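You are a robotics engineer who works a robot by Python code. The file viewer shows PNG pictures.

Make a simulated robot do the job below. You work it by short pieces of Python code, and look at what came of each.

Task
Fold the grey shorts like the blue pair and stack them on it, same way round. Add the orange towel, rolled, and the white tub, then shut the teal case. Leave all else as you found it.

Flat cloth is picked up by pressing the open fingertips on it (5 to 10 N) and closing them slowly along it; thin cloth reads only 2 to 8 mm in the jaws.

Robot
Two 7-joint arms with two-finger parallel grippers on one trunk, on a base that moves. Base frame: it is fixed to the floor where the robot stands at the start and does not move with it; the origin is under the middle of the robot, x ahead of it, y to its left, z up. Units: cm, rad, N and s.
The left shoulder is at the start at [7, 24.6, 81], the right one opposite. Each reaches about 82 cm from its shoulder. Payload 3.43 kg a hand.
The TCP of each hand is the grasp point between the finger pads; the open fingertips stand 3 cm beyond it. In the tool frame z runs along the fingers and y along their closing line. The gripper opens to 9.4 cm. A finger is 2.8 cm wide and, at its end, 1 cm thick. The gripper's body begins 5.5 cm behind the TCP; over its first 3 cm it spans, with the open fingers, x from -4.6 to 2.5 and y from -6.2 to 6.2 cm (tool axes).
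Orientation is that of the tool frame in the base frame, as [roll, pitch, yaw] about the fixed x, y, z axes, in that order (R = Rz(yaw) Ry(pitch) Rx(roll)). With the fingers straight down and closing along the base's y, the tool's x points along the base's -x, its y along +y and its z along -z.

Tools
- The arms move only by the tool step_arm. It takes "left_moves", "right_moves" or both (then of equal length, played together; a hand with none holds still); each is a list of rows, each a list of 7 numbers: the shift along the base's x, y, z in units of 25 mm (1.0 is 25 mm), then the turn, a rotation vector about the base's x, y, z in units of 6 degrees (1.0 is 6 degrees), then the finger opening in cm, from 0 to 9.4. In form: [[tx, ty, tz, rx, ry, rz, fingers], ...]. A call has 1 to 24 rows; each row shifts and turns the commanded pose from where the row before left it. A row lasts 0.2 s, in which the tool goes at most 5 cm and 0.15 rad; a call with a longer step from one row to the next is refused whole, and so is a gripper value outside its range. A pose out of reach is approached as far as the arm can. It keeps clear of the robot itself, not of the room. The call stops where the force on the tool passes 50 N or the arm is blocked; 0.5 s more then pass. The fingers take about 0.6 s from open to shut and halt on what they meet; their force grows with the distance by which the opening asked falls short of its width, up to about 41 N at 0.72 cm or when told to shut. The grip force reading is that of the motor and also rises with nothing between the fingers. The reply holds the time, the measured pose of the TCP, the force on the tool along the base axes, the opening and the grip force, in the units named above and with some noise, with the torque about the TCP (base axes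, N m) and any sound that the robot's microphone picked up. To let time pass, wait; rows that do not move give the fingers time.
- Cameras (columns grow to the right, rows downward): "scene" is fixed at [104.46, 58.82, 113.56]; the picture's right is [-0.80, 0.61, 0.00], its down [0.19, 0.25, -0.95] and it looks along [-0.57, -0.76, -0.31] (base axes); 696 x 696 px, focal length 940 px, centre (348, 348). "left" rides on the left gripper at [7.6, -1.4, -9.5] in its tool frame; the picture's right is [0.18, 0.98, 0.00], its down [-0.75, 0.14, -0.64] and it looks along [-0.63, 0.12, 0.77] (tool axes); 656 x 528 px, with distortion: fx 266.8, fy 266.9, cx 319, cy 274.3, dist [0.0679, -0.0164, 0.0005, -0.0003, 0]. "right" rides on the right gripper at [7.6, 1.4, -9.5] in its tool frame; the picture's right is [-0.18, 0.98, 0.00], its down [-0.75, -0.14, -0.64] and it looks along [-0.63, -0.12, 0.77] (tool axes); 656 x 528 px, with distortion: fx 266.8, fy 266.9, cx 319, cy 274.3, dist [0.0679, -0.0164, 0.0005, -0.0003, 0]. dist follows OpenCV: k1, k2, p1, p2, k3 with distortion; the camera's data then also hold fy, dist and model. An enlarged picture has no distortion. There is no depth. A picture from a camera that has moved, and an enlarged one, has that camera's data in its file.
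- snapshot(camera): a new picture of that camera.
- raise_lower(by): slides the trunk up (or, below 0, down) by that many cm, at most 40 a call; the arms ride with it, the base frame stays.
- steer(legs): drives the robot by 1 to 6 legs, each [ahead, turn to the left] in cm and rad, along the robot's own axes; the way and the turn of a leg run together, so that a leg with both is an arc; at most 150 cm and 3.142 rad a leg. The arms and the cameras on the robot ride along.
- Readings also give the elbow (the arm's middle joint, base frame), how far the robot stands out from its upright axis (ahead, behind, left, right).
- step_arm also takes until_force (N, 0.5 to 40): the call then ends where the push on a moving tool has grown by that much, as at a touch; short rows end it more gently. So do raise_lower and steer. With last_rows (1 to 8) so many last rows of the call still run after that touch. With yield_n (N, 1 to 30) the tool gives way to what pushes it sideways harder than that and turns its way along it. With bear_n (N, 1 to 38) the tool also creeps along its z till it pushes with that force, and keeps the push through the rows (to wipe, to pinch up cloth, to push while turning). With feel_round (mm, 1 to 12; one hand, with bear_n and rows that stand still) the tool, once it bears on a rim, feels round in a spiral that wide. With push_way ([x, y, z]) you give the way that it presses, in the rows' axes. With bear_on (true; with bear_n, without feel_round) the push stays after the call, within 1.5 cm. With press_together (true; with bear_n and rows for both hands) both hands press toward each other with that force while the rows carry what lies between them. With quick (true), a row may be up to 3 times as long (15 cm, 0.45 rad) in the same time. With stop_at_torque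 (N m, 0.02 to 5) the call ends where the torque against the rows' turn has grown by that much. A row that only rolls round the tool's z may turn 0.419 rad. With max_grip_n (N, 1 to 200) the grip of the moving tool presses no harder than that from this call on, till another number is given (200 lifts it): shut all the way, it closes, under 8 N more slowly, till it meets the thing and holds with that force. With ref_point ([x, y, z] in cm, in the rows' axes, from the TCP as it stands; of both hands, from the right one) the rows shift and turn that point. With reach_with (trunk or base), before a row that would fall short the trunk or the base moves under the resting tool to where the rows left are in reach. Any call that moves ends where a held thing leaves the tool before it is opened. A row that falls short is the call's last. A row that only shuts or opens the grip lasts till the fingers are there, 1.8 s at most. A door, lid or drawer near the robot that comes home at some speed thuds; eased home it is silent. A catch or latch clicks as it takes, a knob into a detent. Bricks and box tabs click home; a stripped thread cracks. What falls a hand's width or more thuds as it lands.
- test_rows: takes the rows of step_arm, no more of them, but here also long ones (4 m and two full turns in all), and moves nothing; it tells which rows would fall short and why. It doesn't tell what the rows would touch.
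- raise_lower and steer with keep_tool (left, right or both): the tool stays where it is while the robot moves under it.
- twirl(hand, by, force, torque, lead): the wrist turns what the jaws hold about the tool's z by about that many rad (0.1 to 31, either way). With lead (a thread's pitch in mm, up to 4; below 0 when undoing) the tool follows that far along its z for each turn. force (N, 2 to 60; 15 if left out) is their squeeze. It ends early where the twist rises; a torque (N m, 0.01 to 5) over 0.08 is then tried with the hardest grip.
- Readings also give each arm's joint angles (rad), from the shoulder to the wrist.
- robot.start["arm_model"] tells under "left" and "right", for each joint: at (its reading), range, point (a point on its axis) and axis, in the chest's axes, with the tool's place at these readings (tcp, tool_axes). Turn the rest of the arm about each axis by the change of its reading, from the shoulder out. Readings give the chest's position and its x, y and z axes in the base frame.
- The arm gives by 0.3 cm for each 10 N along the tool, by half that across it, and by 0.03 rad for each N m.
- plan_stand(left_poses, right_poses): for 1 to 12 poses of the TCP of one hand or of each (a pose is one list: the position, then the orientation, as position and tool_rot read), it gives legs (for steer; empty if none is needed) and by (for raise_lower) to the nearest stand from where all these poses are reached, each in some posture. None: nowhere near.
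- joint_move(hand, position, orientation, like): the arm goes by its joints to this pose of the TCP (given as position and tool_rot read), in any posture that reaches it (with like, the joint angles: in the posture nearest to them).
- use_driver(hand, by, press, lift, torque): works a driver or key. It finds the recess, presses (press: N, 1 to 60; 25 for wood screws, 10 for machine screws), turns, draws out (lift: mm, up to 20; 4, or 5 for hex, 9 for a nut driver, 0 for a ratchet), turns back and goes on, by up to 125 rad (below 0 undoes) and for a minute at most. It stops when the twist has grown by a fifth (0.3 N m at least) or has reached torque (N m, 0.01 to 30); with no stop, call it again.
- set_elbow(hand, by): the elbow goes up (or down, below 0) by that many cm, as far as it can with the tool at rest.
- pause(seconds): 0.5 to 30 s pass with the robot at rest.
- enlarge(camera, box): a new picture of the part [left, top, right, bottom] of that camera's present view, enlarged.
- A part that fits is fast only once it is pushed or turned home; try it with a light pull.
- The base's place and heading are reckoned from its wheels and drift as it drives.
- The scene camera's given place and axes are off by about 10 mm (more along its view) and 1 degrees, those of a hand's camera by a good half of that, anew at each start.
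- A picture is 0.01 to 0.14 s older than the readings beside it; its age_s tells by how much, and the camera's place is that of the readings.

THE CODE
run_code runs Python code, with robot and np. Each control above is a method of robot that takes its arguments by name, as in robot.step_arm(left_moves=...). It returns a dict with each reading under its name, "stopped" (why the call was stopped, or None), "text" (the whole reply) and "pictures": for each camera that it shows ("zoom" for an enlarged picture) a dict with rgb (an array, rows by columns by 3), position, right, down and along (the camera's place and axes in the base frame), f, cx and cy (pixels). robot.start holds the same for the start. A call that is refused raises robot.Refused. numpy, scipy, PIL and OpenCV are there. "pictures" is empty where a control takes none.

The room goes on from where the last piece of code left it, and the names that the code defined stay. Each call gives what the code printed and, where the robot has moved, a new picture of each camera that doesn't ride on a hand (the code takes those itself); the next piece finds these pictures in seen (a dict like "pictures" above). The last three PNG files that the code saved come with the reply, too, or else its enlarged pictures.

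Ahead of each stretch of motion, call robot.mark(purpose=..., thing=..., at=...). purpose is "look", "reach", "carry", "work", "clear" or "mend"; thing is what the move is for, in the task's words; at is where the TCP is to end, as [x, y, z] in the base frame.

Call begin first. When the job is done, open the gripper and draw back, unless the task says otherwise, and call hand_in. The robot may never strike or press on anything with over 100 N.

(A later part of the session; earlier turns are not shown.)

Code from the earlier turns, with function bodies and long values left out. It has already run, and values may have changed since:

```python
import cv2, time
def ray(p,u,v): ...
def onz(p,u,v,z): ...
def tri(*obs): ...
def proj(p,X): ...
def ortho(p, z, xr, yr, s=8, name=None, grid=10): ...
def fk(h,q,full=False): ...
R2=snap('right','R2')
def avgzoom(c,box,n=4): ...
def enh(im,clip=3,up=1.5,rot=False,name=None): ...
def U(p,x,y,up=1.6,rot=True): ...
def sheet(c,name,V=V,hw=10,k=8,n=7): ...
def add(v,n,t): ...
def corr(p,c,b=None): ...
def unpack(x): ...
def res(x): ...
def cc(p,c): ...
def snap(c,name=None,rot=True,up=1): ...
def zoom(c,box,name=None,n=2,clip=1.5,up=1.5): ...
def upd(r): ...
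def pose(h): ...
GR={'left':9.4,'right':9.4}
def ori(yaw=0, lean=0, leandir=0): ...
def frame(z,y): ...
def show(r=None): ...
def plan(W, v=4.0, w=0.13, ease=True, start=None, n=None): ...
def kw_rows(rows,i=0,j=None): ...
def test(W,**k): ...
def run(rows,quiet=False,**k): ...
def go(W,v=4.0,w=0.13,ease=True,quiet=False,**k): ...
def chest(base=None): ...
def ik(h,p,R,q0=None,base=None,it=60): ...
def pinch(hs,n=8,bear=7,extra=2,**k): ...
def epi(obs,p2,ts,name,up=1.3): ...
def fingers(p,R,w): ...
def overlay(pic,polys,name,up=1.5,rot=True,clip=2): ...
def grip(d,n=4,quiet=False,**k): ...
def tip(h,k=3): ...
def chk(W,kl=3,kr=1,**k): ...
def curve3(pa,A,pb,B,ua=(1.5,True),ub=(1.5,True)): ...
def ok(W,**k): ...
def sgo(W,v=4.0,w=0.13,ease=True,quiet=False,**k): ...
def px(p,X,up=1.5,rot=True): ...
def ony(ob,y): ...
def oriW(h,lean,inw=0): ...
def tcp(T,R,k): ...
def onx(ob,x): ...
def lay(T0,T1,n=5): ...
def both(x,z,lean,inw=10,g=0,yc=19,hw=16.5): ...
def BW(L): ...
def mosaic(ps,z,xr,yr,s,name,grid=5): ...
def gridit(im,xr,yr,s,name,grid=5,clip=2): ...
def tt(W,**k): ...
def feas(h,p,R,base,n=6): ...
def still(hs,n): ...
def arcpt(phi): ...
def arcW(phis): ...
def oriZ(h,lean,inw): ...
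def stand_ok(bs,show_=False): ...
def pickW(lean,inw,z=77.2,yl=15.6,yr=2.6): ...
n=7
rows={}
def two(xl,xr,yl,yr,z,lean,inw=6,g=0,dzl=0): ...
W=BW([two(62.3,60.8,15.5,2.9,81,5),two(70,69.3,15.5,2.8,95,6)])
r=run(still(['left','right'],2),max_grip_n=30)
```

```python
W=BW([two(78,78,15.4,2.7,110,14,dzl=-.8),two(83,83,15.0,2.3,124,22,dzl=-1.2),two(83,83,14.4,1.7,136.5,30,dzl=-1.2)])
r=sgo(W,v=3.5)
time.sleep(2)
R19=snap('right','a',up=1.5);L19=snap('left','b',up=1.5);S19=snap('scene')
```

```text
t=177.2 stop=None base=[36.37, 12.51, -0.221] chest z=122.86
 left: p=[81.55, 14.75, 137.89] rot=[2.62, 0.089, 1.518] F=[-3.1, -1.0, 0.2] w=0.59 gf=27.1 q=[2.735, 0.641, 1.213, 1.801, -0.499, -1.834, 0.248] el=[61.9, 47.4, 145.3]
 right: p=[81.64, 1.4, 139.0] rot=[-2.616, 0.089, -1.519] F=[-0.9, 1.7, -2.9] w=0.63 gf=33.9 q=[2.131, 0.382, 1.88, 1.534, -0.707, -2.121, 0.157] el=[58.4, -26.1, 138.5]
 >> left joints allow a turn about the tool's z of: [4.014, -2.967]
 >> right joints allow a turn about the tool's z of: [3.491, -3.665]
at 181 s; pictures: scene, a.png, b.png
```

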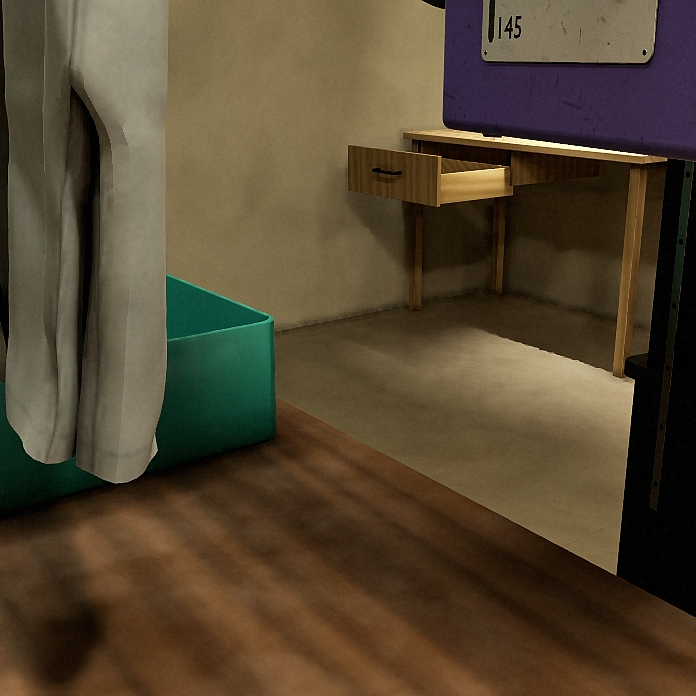

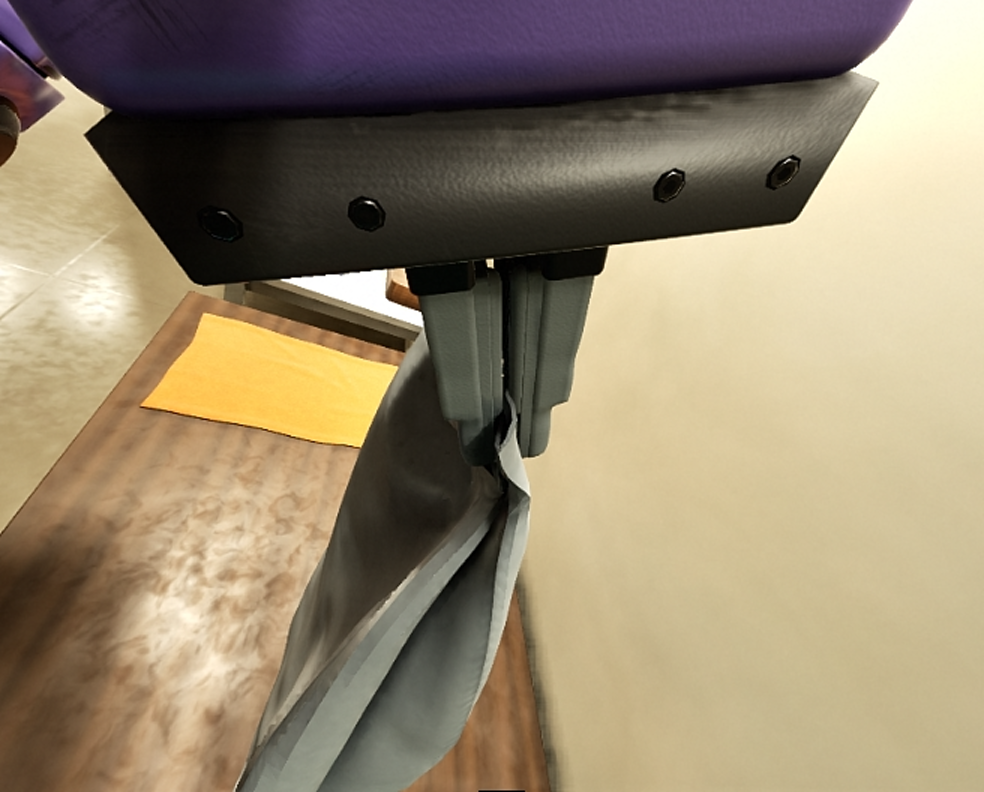

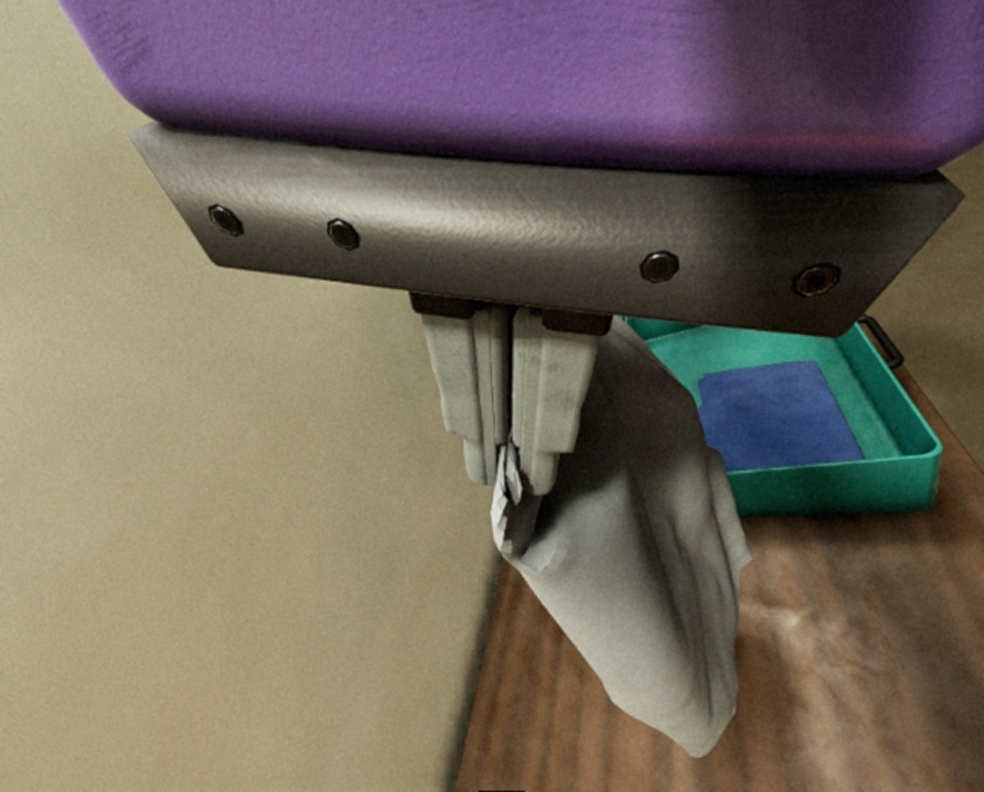

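```python
r=upd(robot.pause(seconds=2))
Zl=zoom('left',[130,0,380,330],'a',n=2,clip=3);Zr=zoom('right',[280,0,520,330],'b',n=2,clip=3);Zs=zoom('scene',[0,0,500,500],'c',n=1,clip=3,up=1.3)
```

```text
at 189 s; pictures: scene, a.png, b.png, c.png
```

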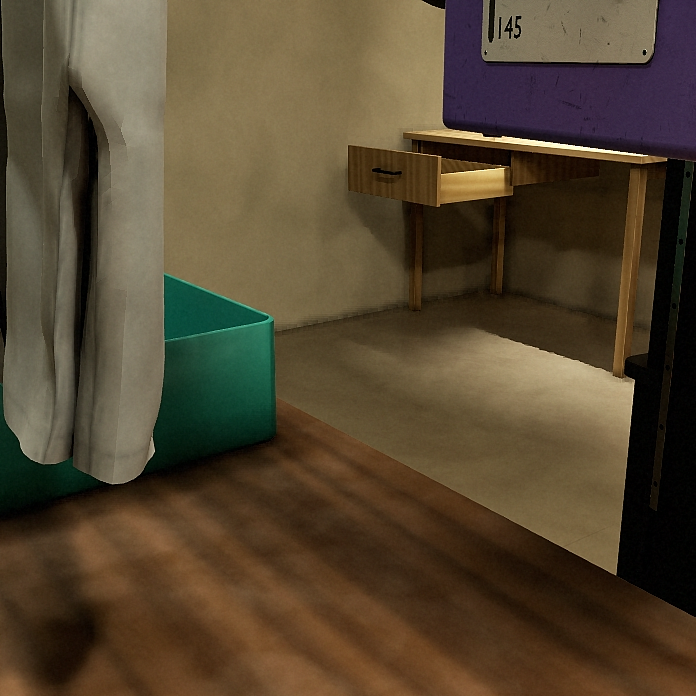

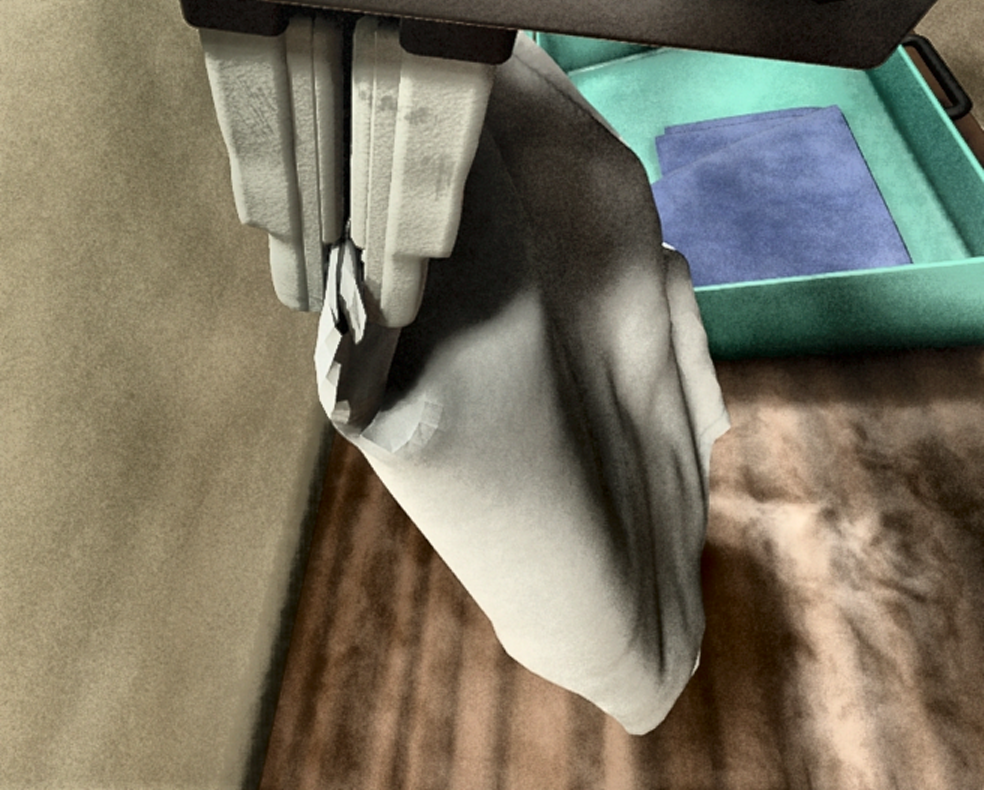

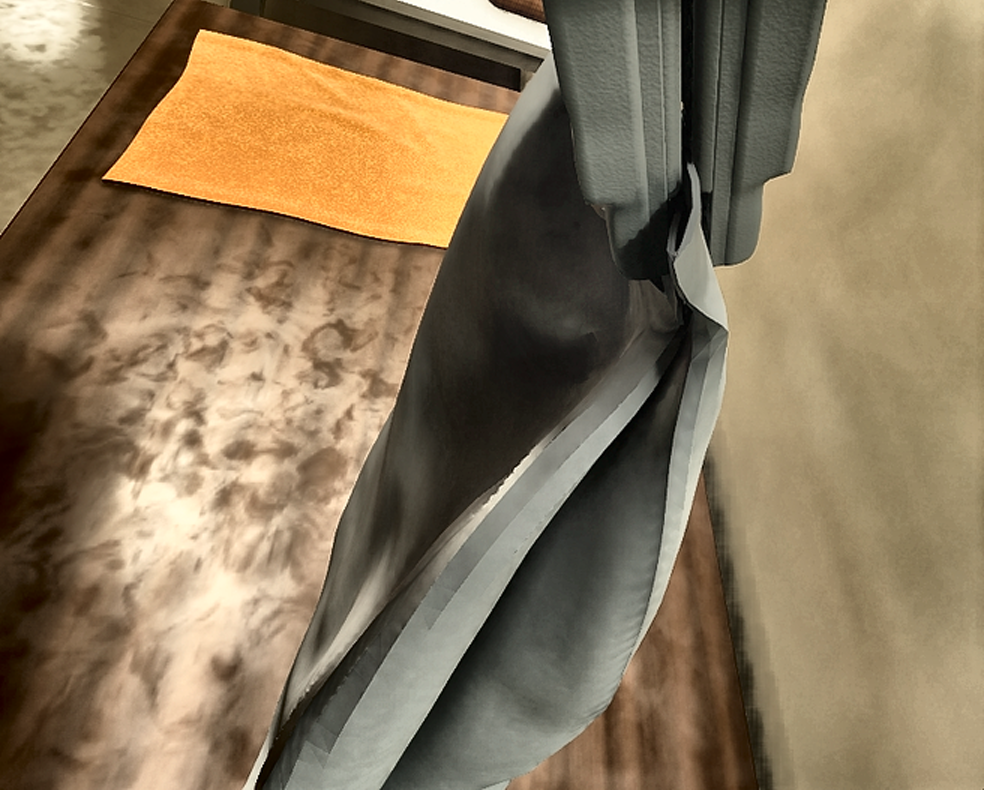

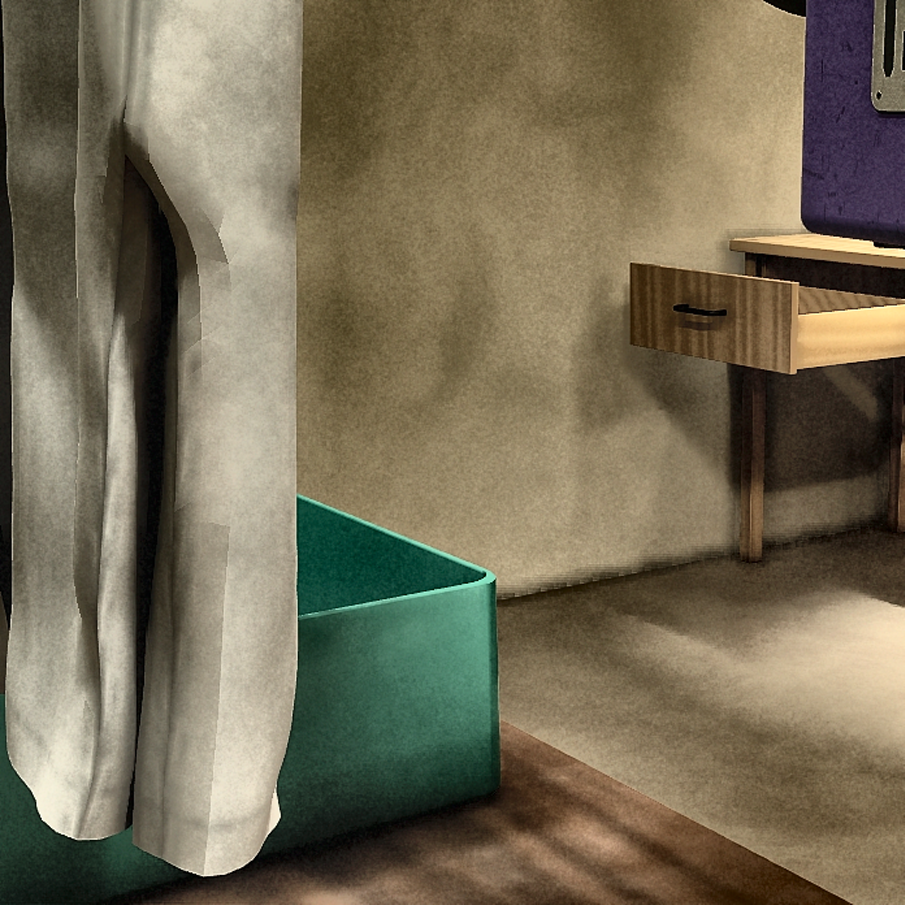

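```python
print([ony(U(Zs,210,877,1.3,False),y) for y in(10,13,16)])
robot.mark(purpose='carry',thing='grey shorts',at=[86,-29,133])
r=upd(robot.steer(legs=[[9,-0.45]]));show(r)
print(tip('left'),tip('right'))
R20=snap('right','a',up=1.5);L20=snap('left','b',up=1.5)
```

```text
[array([85.19, 10.  , 89.21]), array([86.44, 13.  , 90.73]), array([87.68, 16.  , 92.25])]
t=192.3 stop=None base=[44.02, 8.22, -0.689] chest z=122.86
 left: p=[85.51, -10.18, 137.91] rot=[2.618, 0.089, 1.045] F=[-2.8, 0.6, 0.4] w=0.59 gf=26.5 q=[2.737, 0.639, 1.211, 1.799, -0.501, -1.833, 0.248] el=[82.9, 27.9, 145.3]
 right: p=[79.45, -22.04, 138.98] rot=[-2.616, 0.089, -1.991] F=[0.4, 1.6, -2.6] w=0.63 gf=34.2 q=[2.135, 0.386, 1.876, 1.539, -0.707, -2.117, 0.155] el=[46.2, -35.9, 138.5]
[ 86.69147162 -11.13257714 135.32219753] [ 80.91833152 -22.44344015 136.3951908 ]
at 193 s; pictures: scene, a.png, b.png
```

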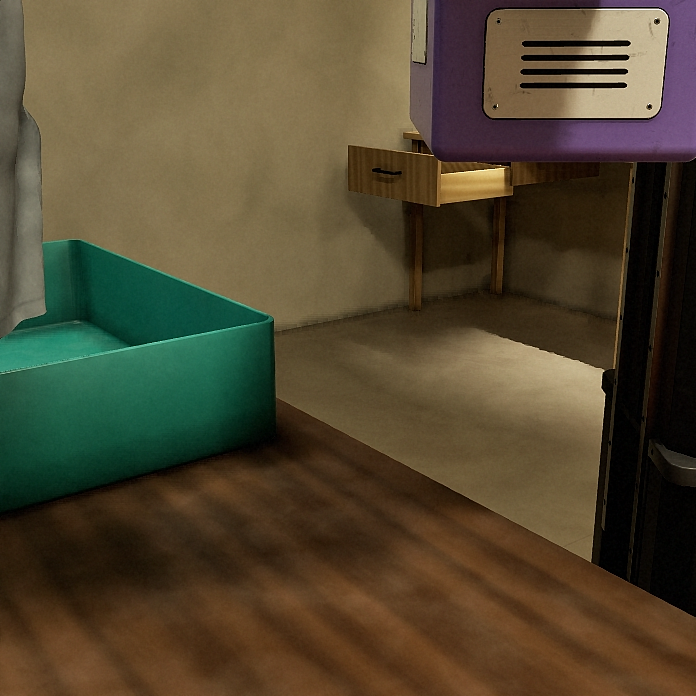

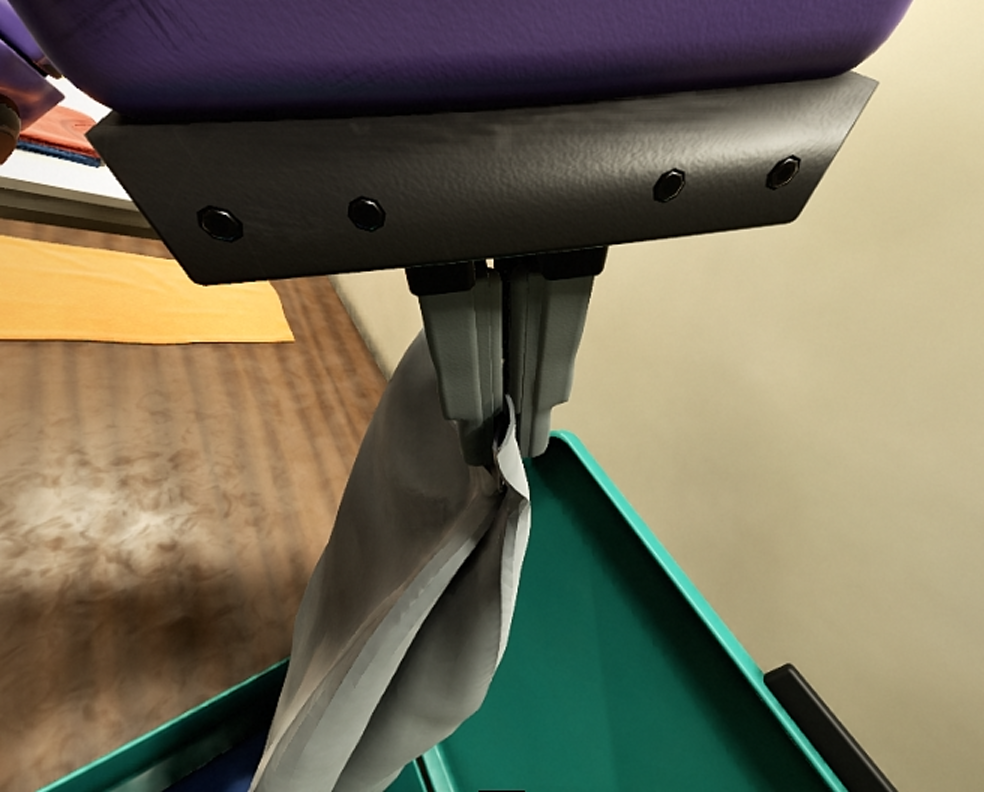

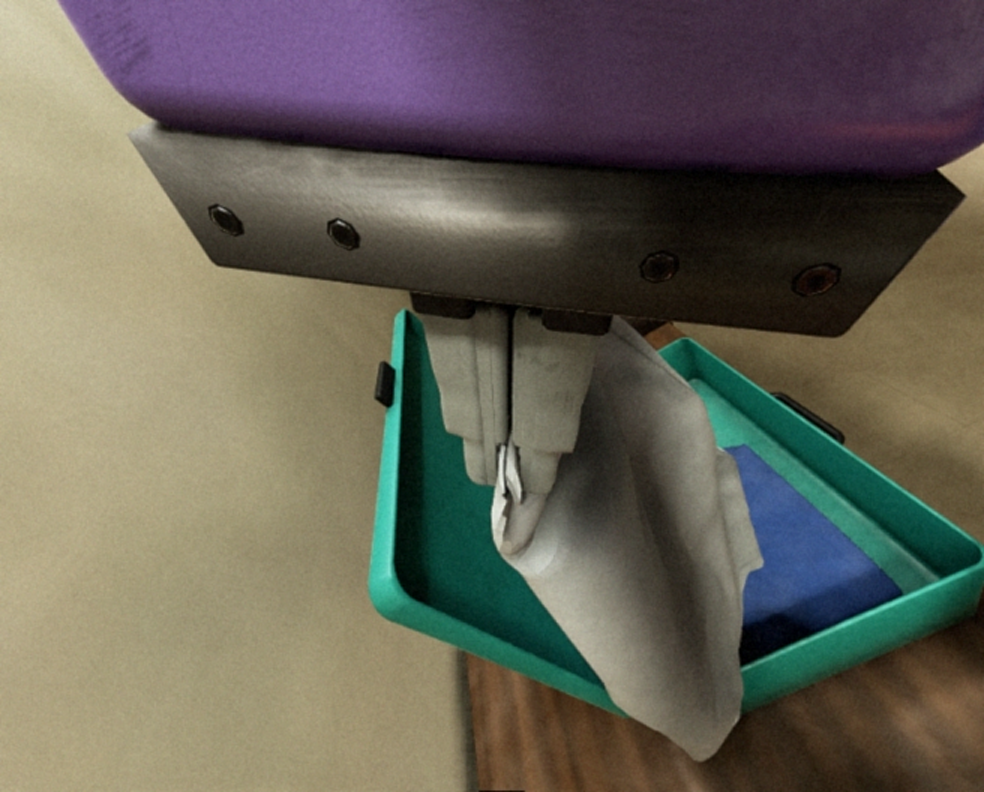

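```python
def P15(p,x,y): return U(p,x,y,1.5,p.get('dist') is not None or True)
print('blue foldR',onz(*U(L20,745,446,1.5),77.1).round(1),'foldL',onz(*U(L20,903,595,1.5),77.1).round(1))
print('rim near-left',onz(*U(L20,983,548,1.5),88).round(1),'near-right',onz(*U(L20,686,338,1.5),88).round(1))
print('earlier foldR',onz(*U(L19,814,361,1.5),77.1).round(1),'rim near-left',onz(*U(L19,941,449,1.5),88).round(1))
print('lid TL',tri(U(L20,371,590,1.5),U(R20,572,432,1.5)),'tab',tri(U(L20,376,402,1.5),U(R20,790,664,1.5)))
print('lid TR',tri(U(L20,403,310,1.5),(R2,0,433)))
def zp(x,z,lean,yl=-22.3,dl=(0,-1.2),inw=6):
    return two(x+dl[0],x,yl,yl-12.7,z,lean,inw,0,dl[1])
pathA=[zp(88,133,32),zp(88,123,30),zp(84,119,26),zp(77,115,20),zp(70,108.5,12),zp(63,101.5,4)]
print(tt(BW(pathA)))
pathB=[zp(69,101,4),zp(77,96,4,dl=(-.6,-.9)),zp(82.5,88,4,dl=(-.9,-.5)),zp(85,80.3,2,dl=(-1,0))]
print(tt(BW(pathA+pathB)))
```

```text
blue foldR [ 60.2 -46.2  77.1] foldL [ 61.6 -19.6  77.1]
rim near-left [ 56.4 -17.1  88. ] near-right [ 55.1 -66.5  88. ]
earlier foldR [ 60.6 -46.2  77.1] rim near-left [ 56.7 -16.5  88. ]
lid TL (array([101.77, -18.68, 124.5 ]), [0.23, 0.23]) tab (array([101.45, -39.59, 126.24]), [0.39, 0.39])
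lid TR (array([ 97.5 , -62.78, 125.83]), [0.07, 0.07])
every row is in reach
every row is in reach
at 198 s; pictures: scene
```

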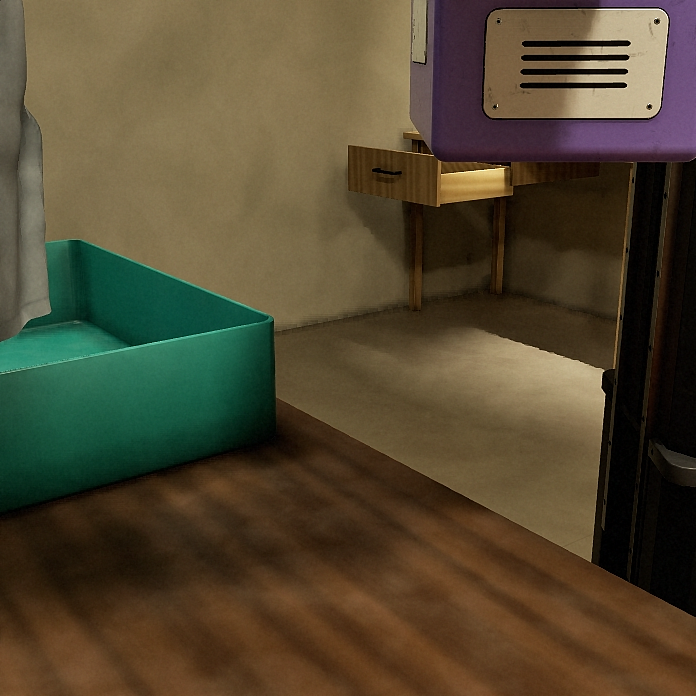

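```python
robot.mark(purpose='carry',thing='grey shorts (onto the blue pair)',at=[63,-29,104])
r=sgo(BW([zp(86,135,28)]),v=2.5,w=.08,quiet=True)
r=upd(robot.pause(seconds=1.5))
R21=snap('right','a',up=1.5);L21=snap('left','b',up=1.5)
```

```text
at 203 s; pictures: scene, a.png, b.png
```

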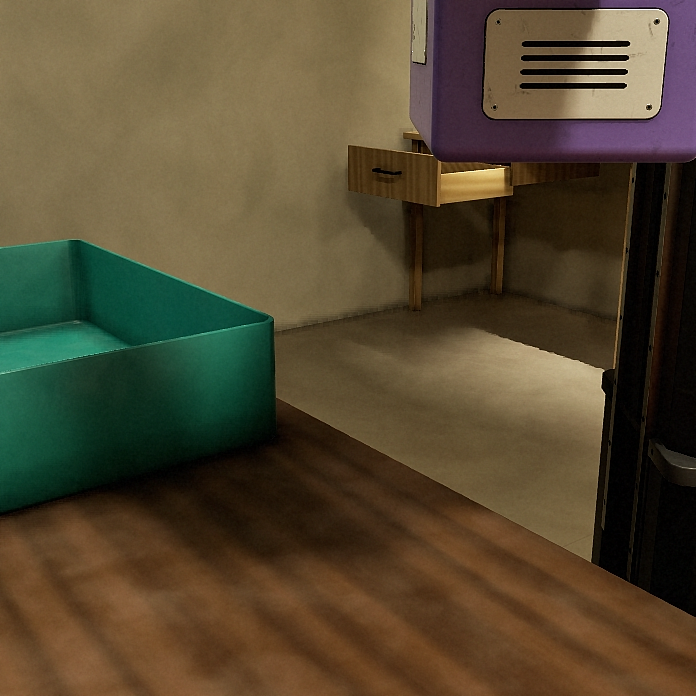

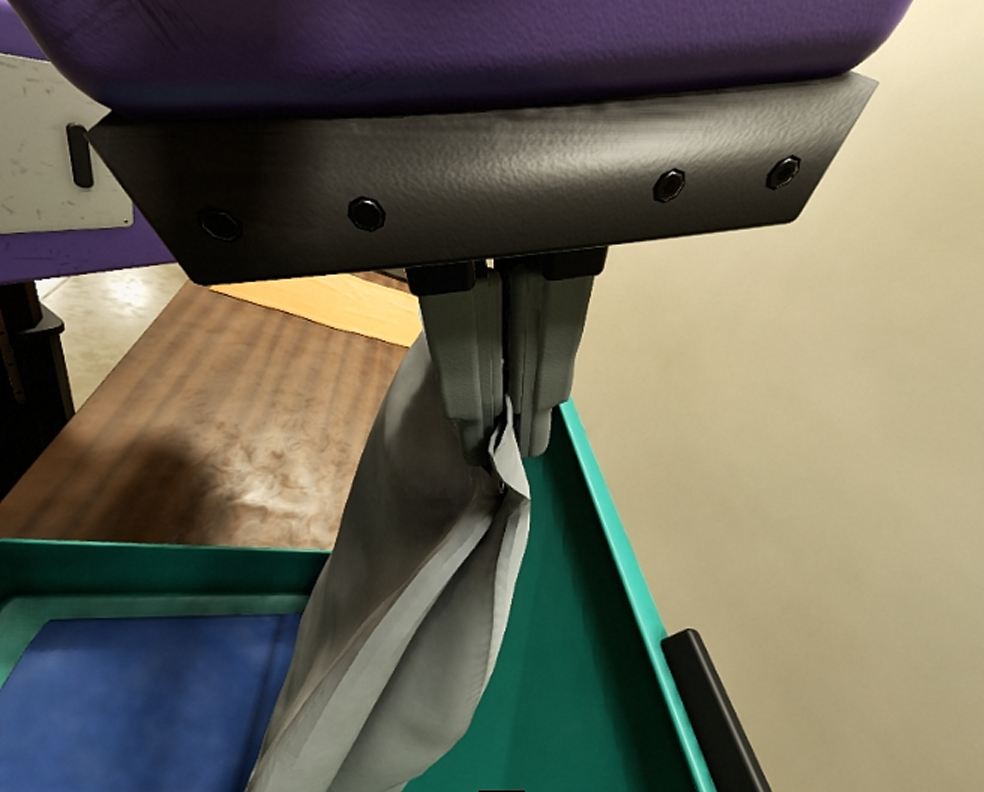

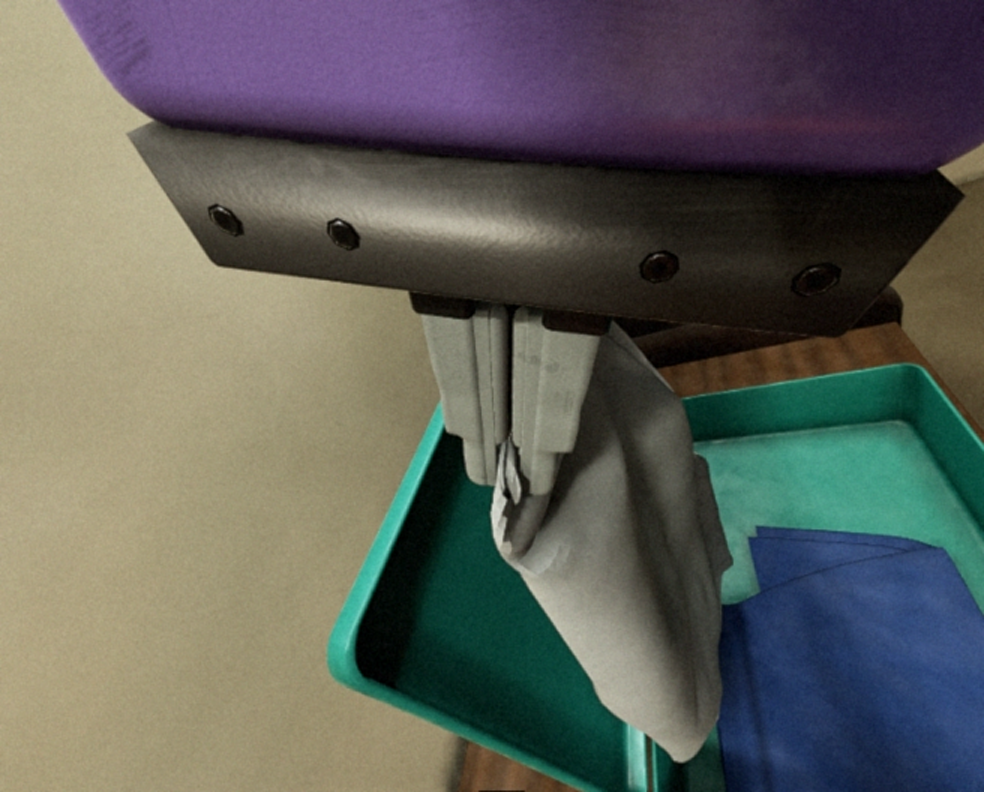

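```python
pathA=[zp(85.3,129,27),zp(84.5,124,26),zp(79,120.7,23),zp(73,118.3,19),zp(68,115,14),zp(64.5,108.5,8),zp(63,102.5,4)]
r=sgo(BW(pathA),v=3.0)
R22=snap('right','a',up=1.5);L22=snap('left','b',up=1.5)
gridit(ortho(R22,78,(54,96),(-55,-10),20,grid=0),(54,96),(-55,-10),20,'c',2);
```

```text
t=210.6 stop=None base=[44.02, 8.22, -0.689] chest z=122.63
 left: p=[62.75, -21.98, 104.35] rot=[3.068, 0.101, 1.569] F=[-1.6, 0.0, 0.5] w=0.59 gf=27.0 q=[2.37, -0.187, 1.072, 1.81, -0.634, -1.037, 0.988] el=[75.8, 4.0, 141.7]
 right: p=[62.73, -35.28, 105.55] rot=[-3.068, 0.1, -1.56] F=[-0.1, 0.0, -0.9] w=0.63 gf=34.3 q=[1.292, 1.14, 1.929, 2.131, -0.885, -1.984, -0.641] el=[28.7, -43.3, 119.6]
 >> left joints allow a turn about the tool's z of: [4.887, -0.524]
 >> right joints allow a turn about the tool's z of: [3.84, -2.618]
at 212 s; pictures: scene, a.png, b.png, c.png
```

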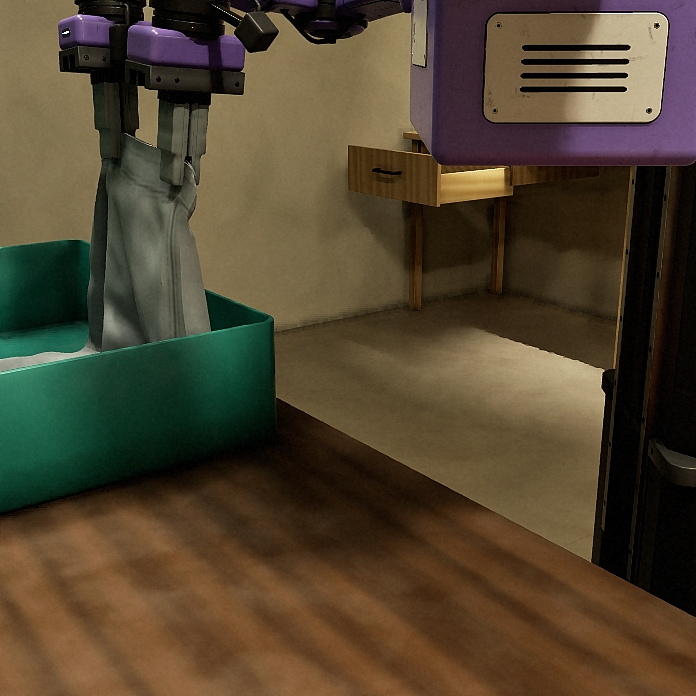

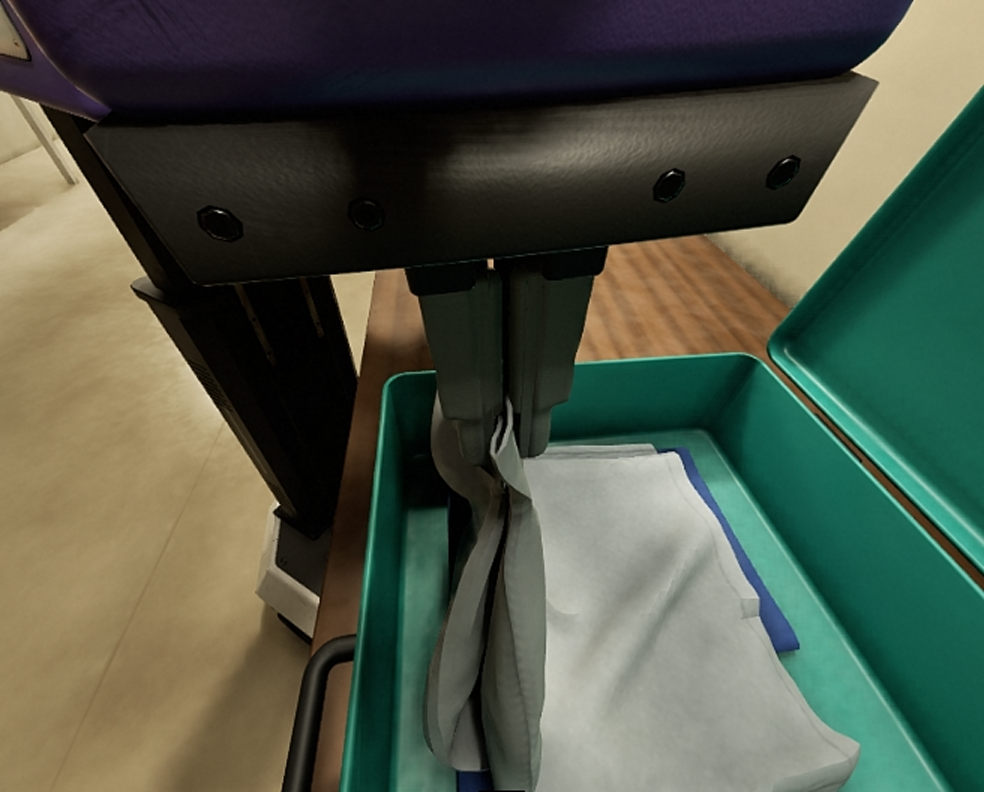

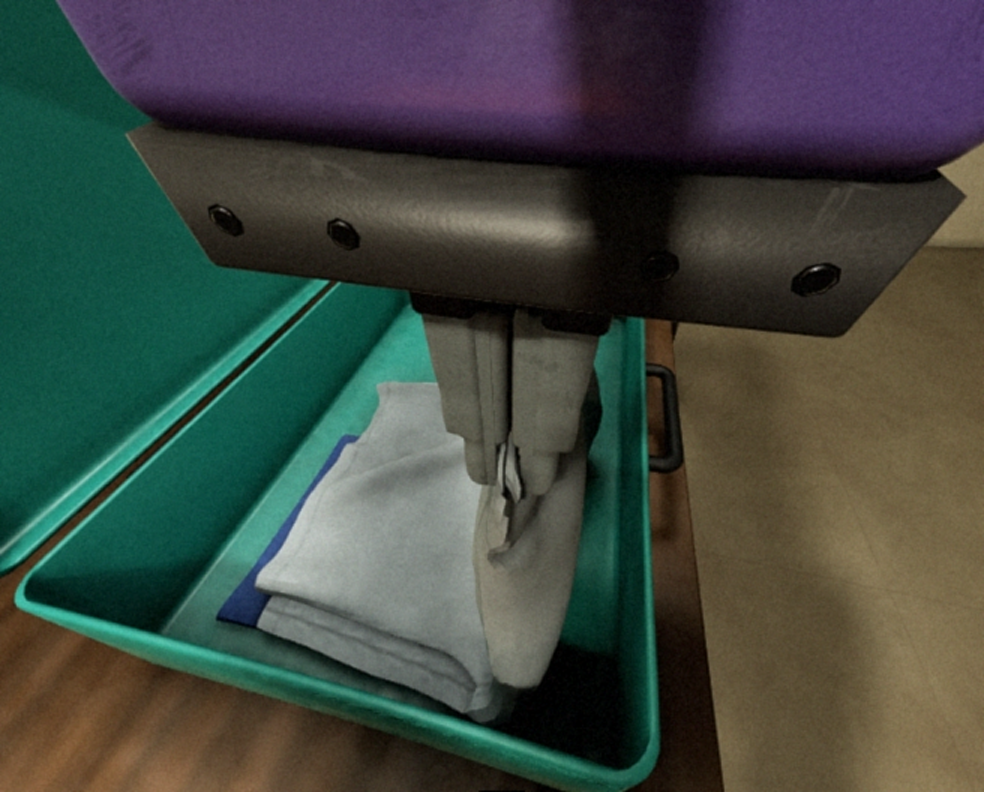

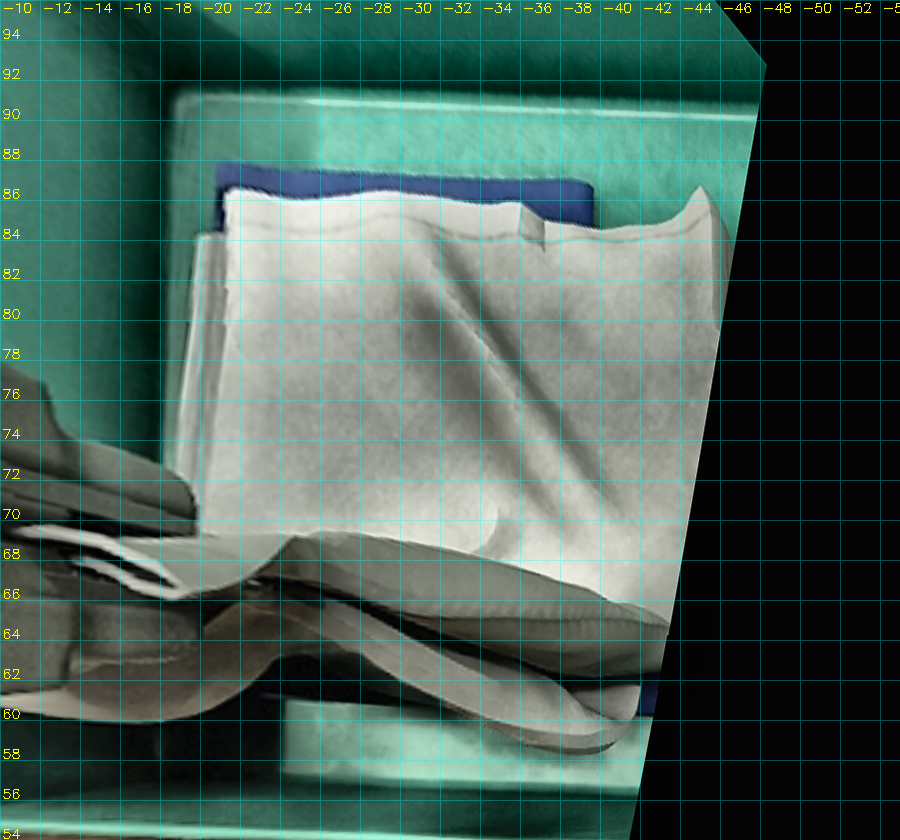

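```python
robot.mark(purpose='work',thing='grey shorts (line the legs up with the blue pair)',at=[60,-30.5,114])
r=sgo(BW([zp(61.3,107,4,yl=-23.3),zp(59.7,111.5,5,yl=-24.3)]),v=2.0)
R23=snap('right','a',up=1.5);L23=snap('left','b',up=1.5)
gridit(ortho(R23,78,(54,96),(-55,-10),20,grid=0),(54,96),(-55,-10),20,'c',2);
```

```text
t=213.9 stop=None base=[44.02, 8.22, -0.689] chest z=122.77
 left: p=[59.42, -23.96, 113.17] rot=[3.063, 0.103, 1.56] F=[-0.8, 0.0, -0.2] w=0.59 gf=26.8 q=[2.461, -0.19, 1.229, 1.662, -0.415, -1.297, 1.004] el=[73.9, 5.2, 143.8]
 right: p=[59.4, -37.35, 114.44] rot=[-3.054, 0.11, -1.56] F=[-0.1, 1.1, -1.9] w=0.63 gf=34.2 q=[1.492, 1.241, 1.981, 2.115, -0.548, -2.197, -0.578] el=[26.0, -42.9, 123.01]
 >> left joints allow a turn about the tool's z of: [5.061, -0.698]
 >> right joints allow a turn about the tool's z of: [3.665, -2.793]
at 215 s; pictures: scene, a.png, b.png, c.png
```

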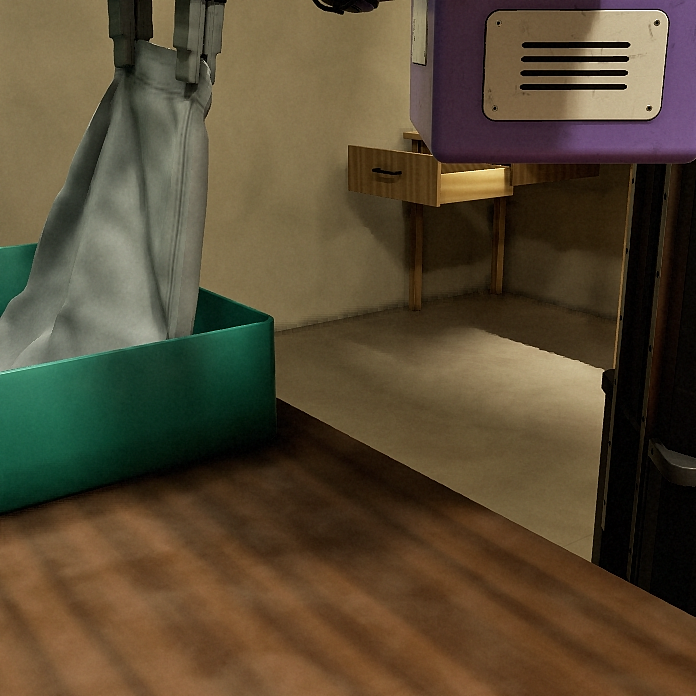

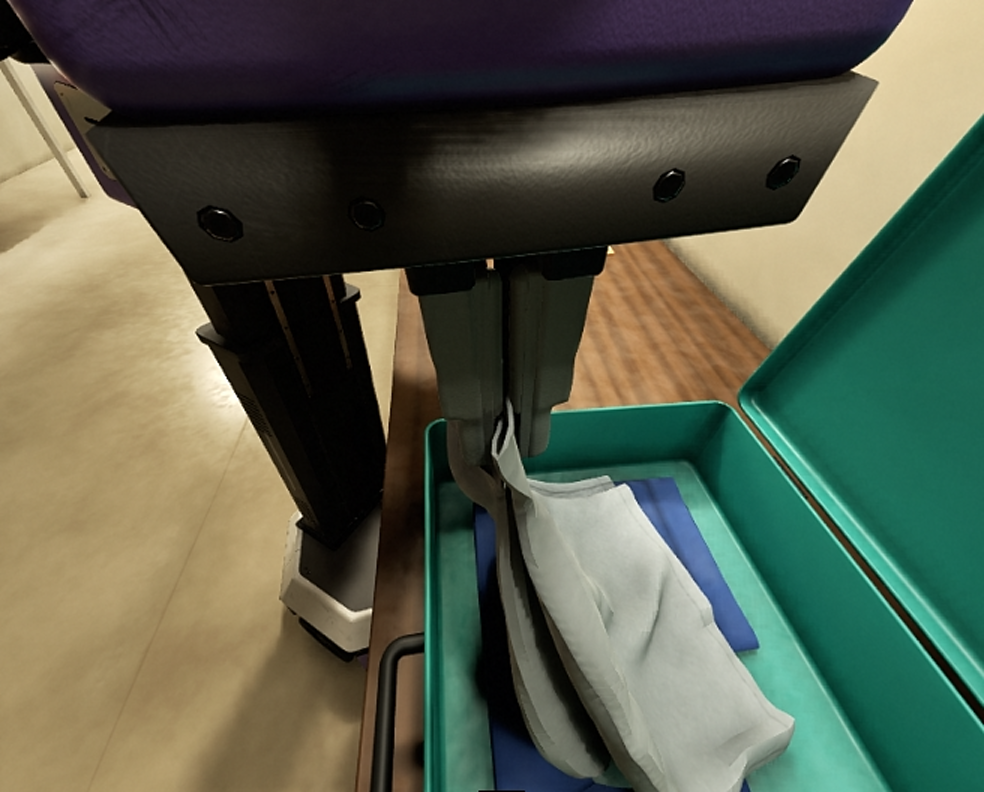

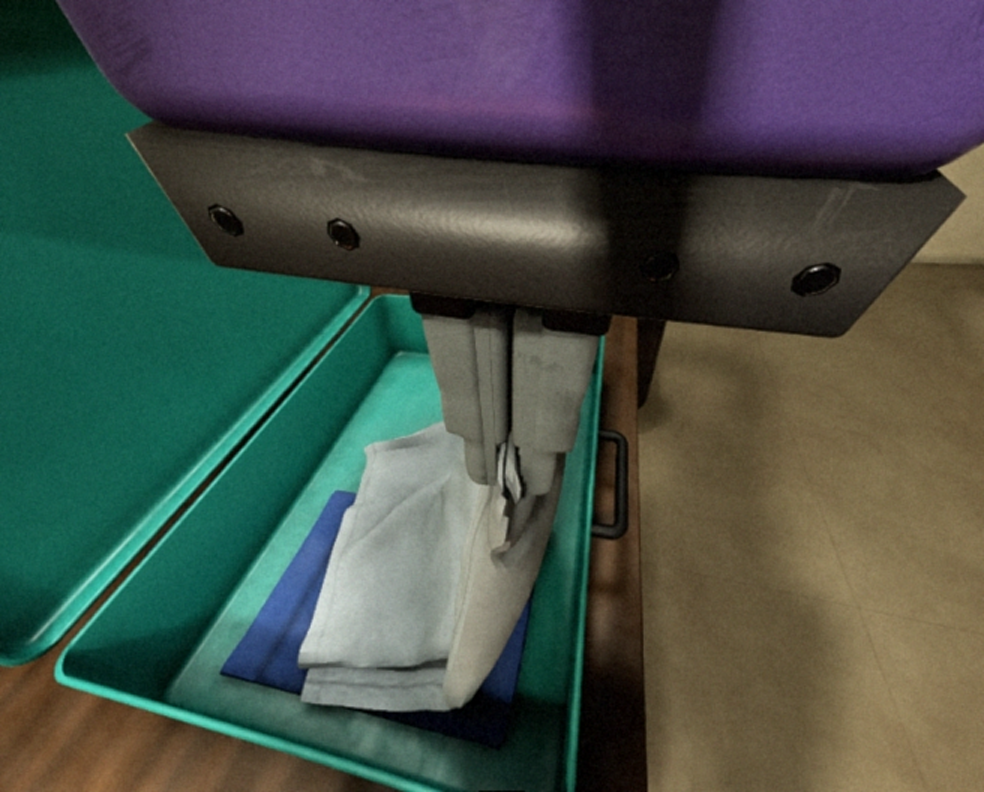

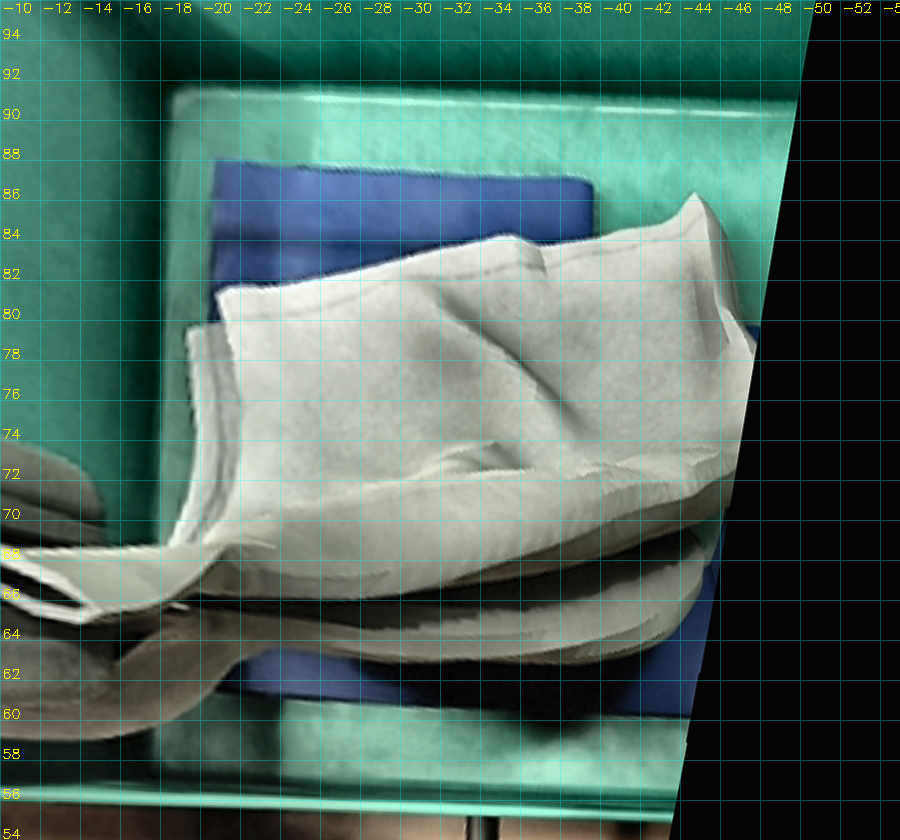

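```python
W=BW([two(60.5,57.5,-25.3,-36.6,114.2,5,dzl=-4.6)])
r=sgo(W,v=1.2)
R24=snap('right','a',up=1.5);L24=snap('left','b',up=1.5)
gridit(ortho(R24,78,(54,96),(-55,-10),20,grid=0),(54,96),(-55,-10),20,'c',2);
```

```text
t=218.7 stop=None base=[44.02, 8.22, -0.689] chest z=122.77
 left: p=[60.32, -25.04, 112.68] rot=[3.051, 0.103, 1.56] F=[-1.9, -1.1, 1.0] w=0.59 gf=26.9 q=[2.442, -0.211, 1.204, 1.62, -0.424, -1.3, 0.983] el=[73.8, 4.5, 143.3]
 right: p=[57.32, -36.91, 117.09] rot=[-3.059, 0.103, -1.56] F=[0.5, 1.5, -2.4] w=0.63 gf=33.9 q=[1.583, 1.292, 1.974, 2.147, -0.421, -2.279, -0.518] el=[24.6, -42.4, 124.1]
 >> left joints allow a turn about the tool's z of: [5.061, -0.349]
 >> right joints allow a turn about the tool's z of: [3.665, -2.793]
at 219 s; pictures: scene, a.png, b.png, c.png
```

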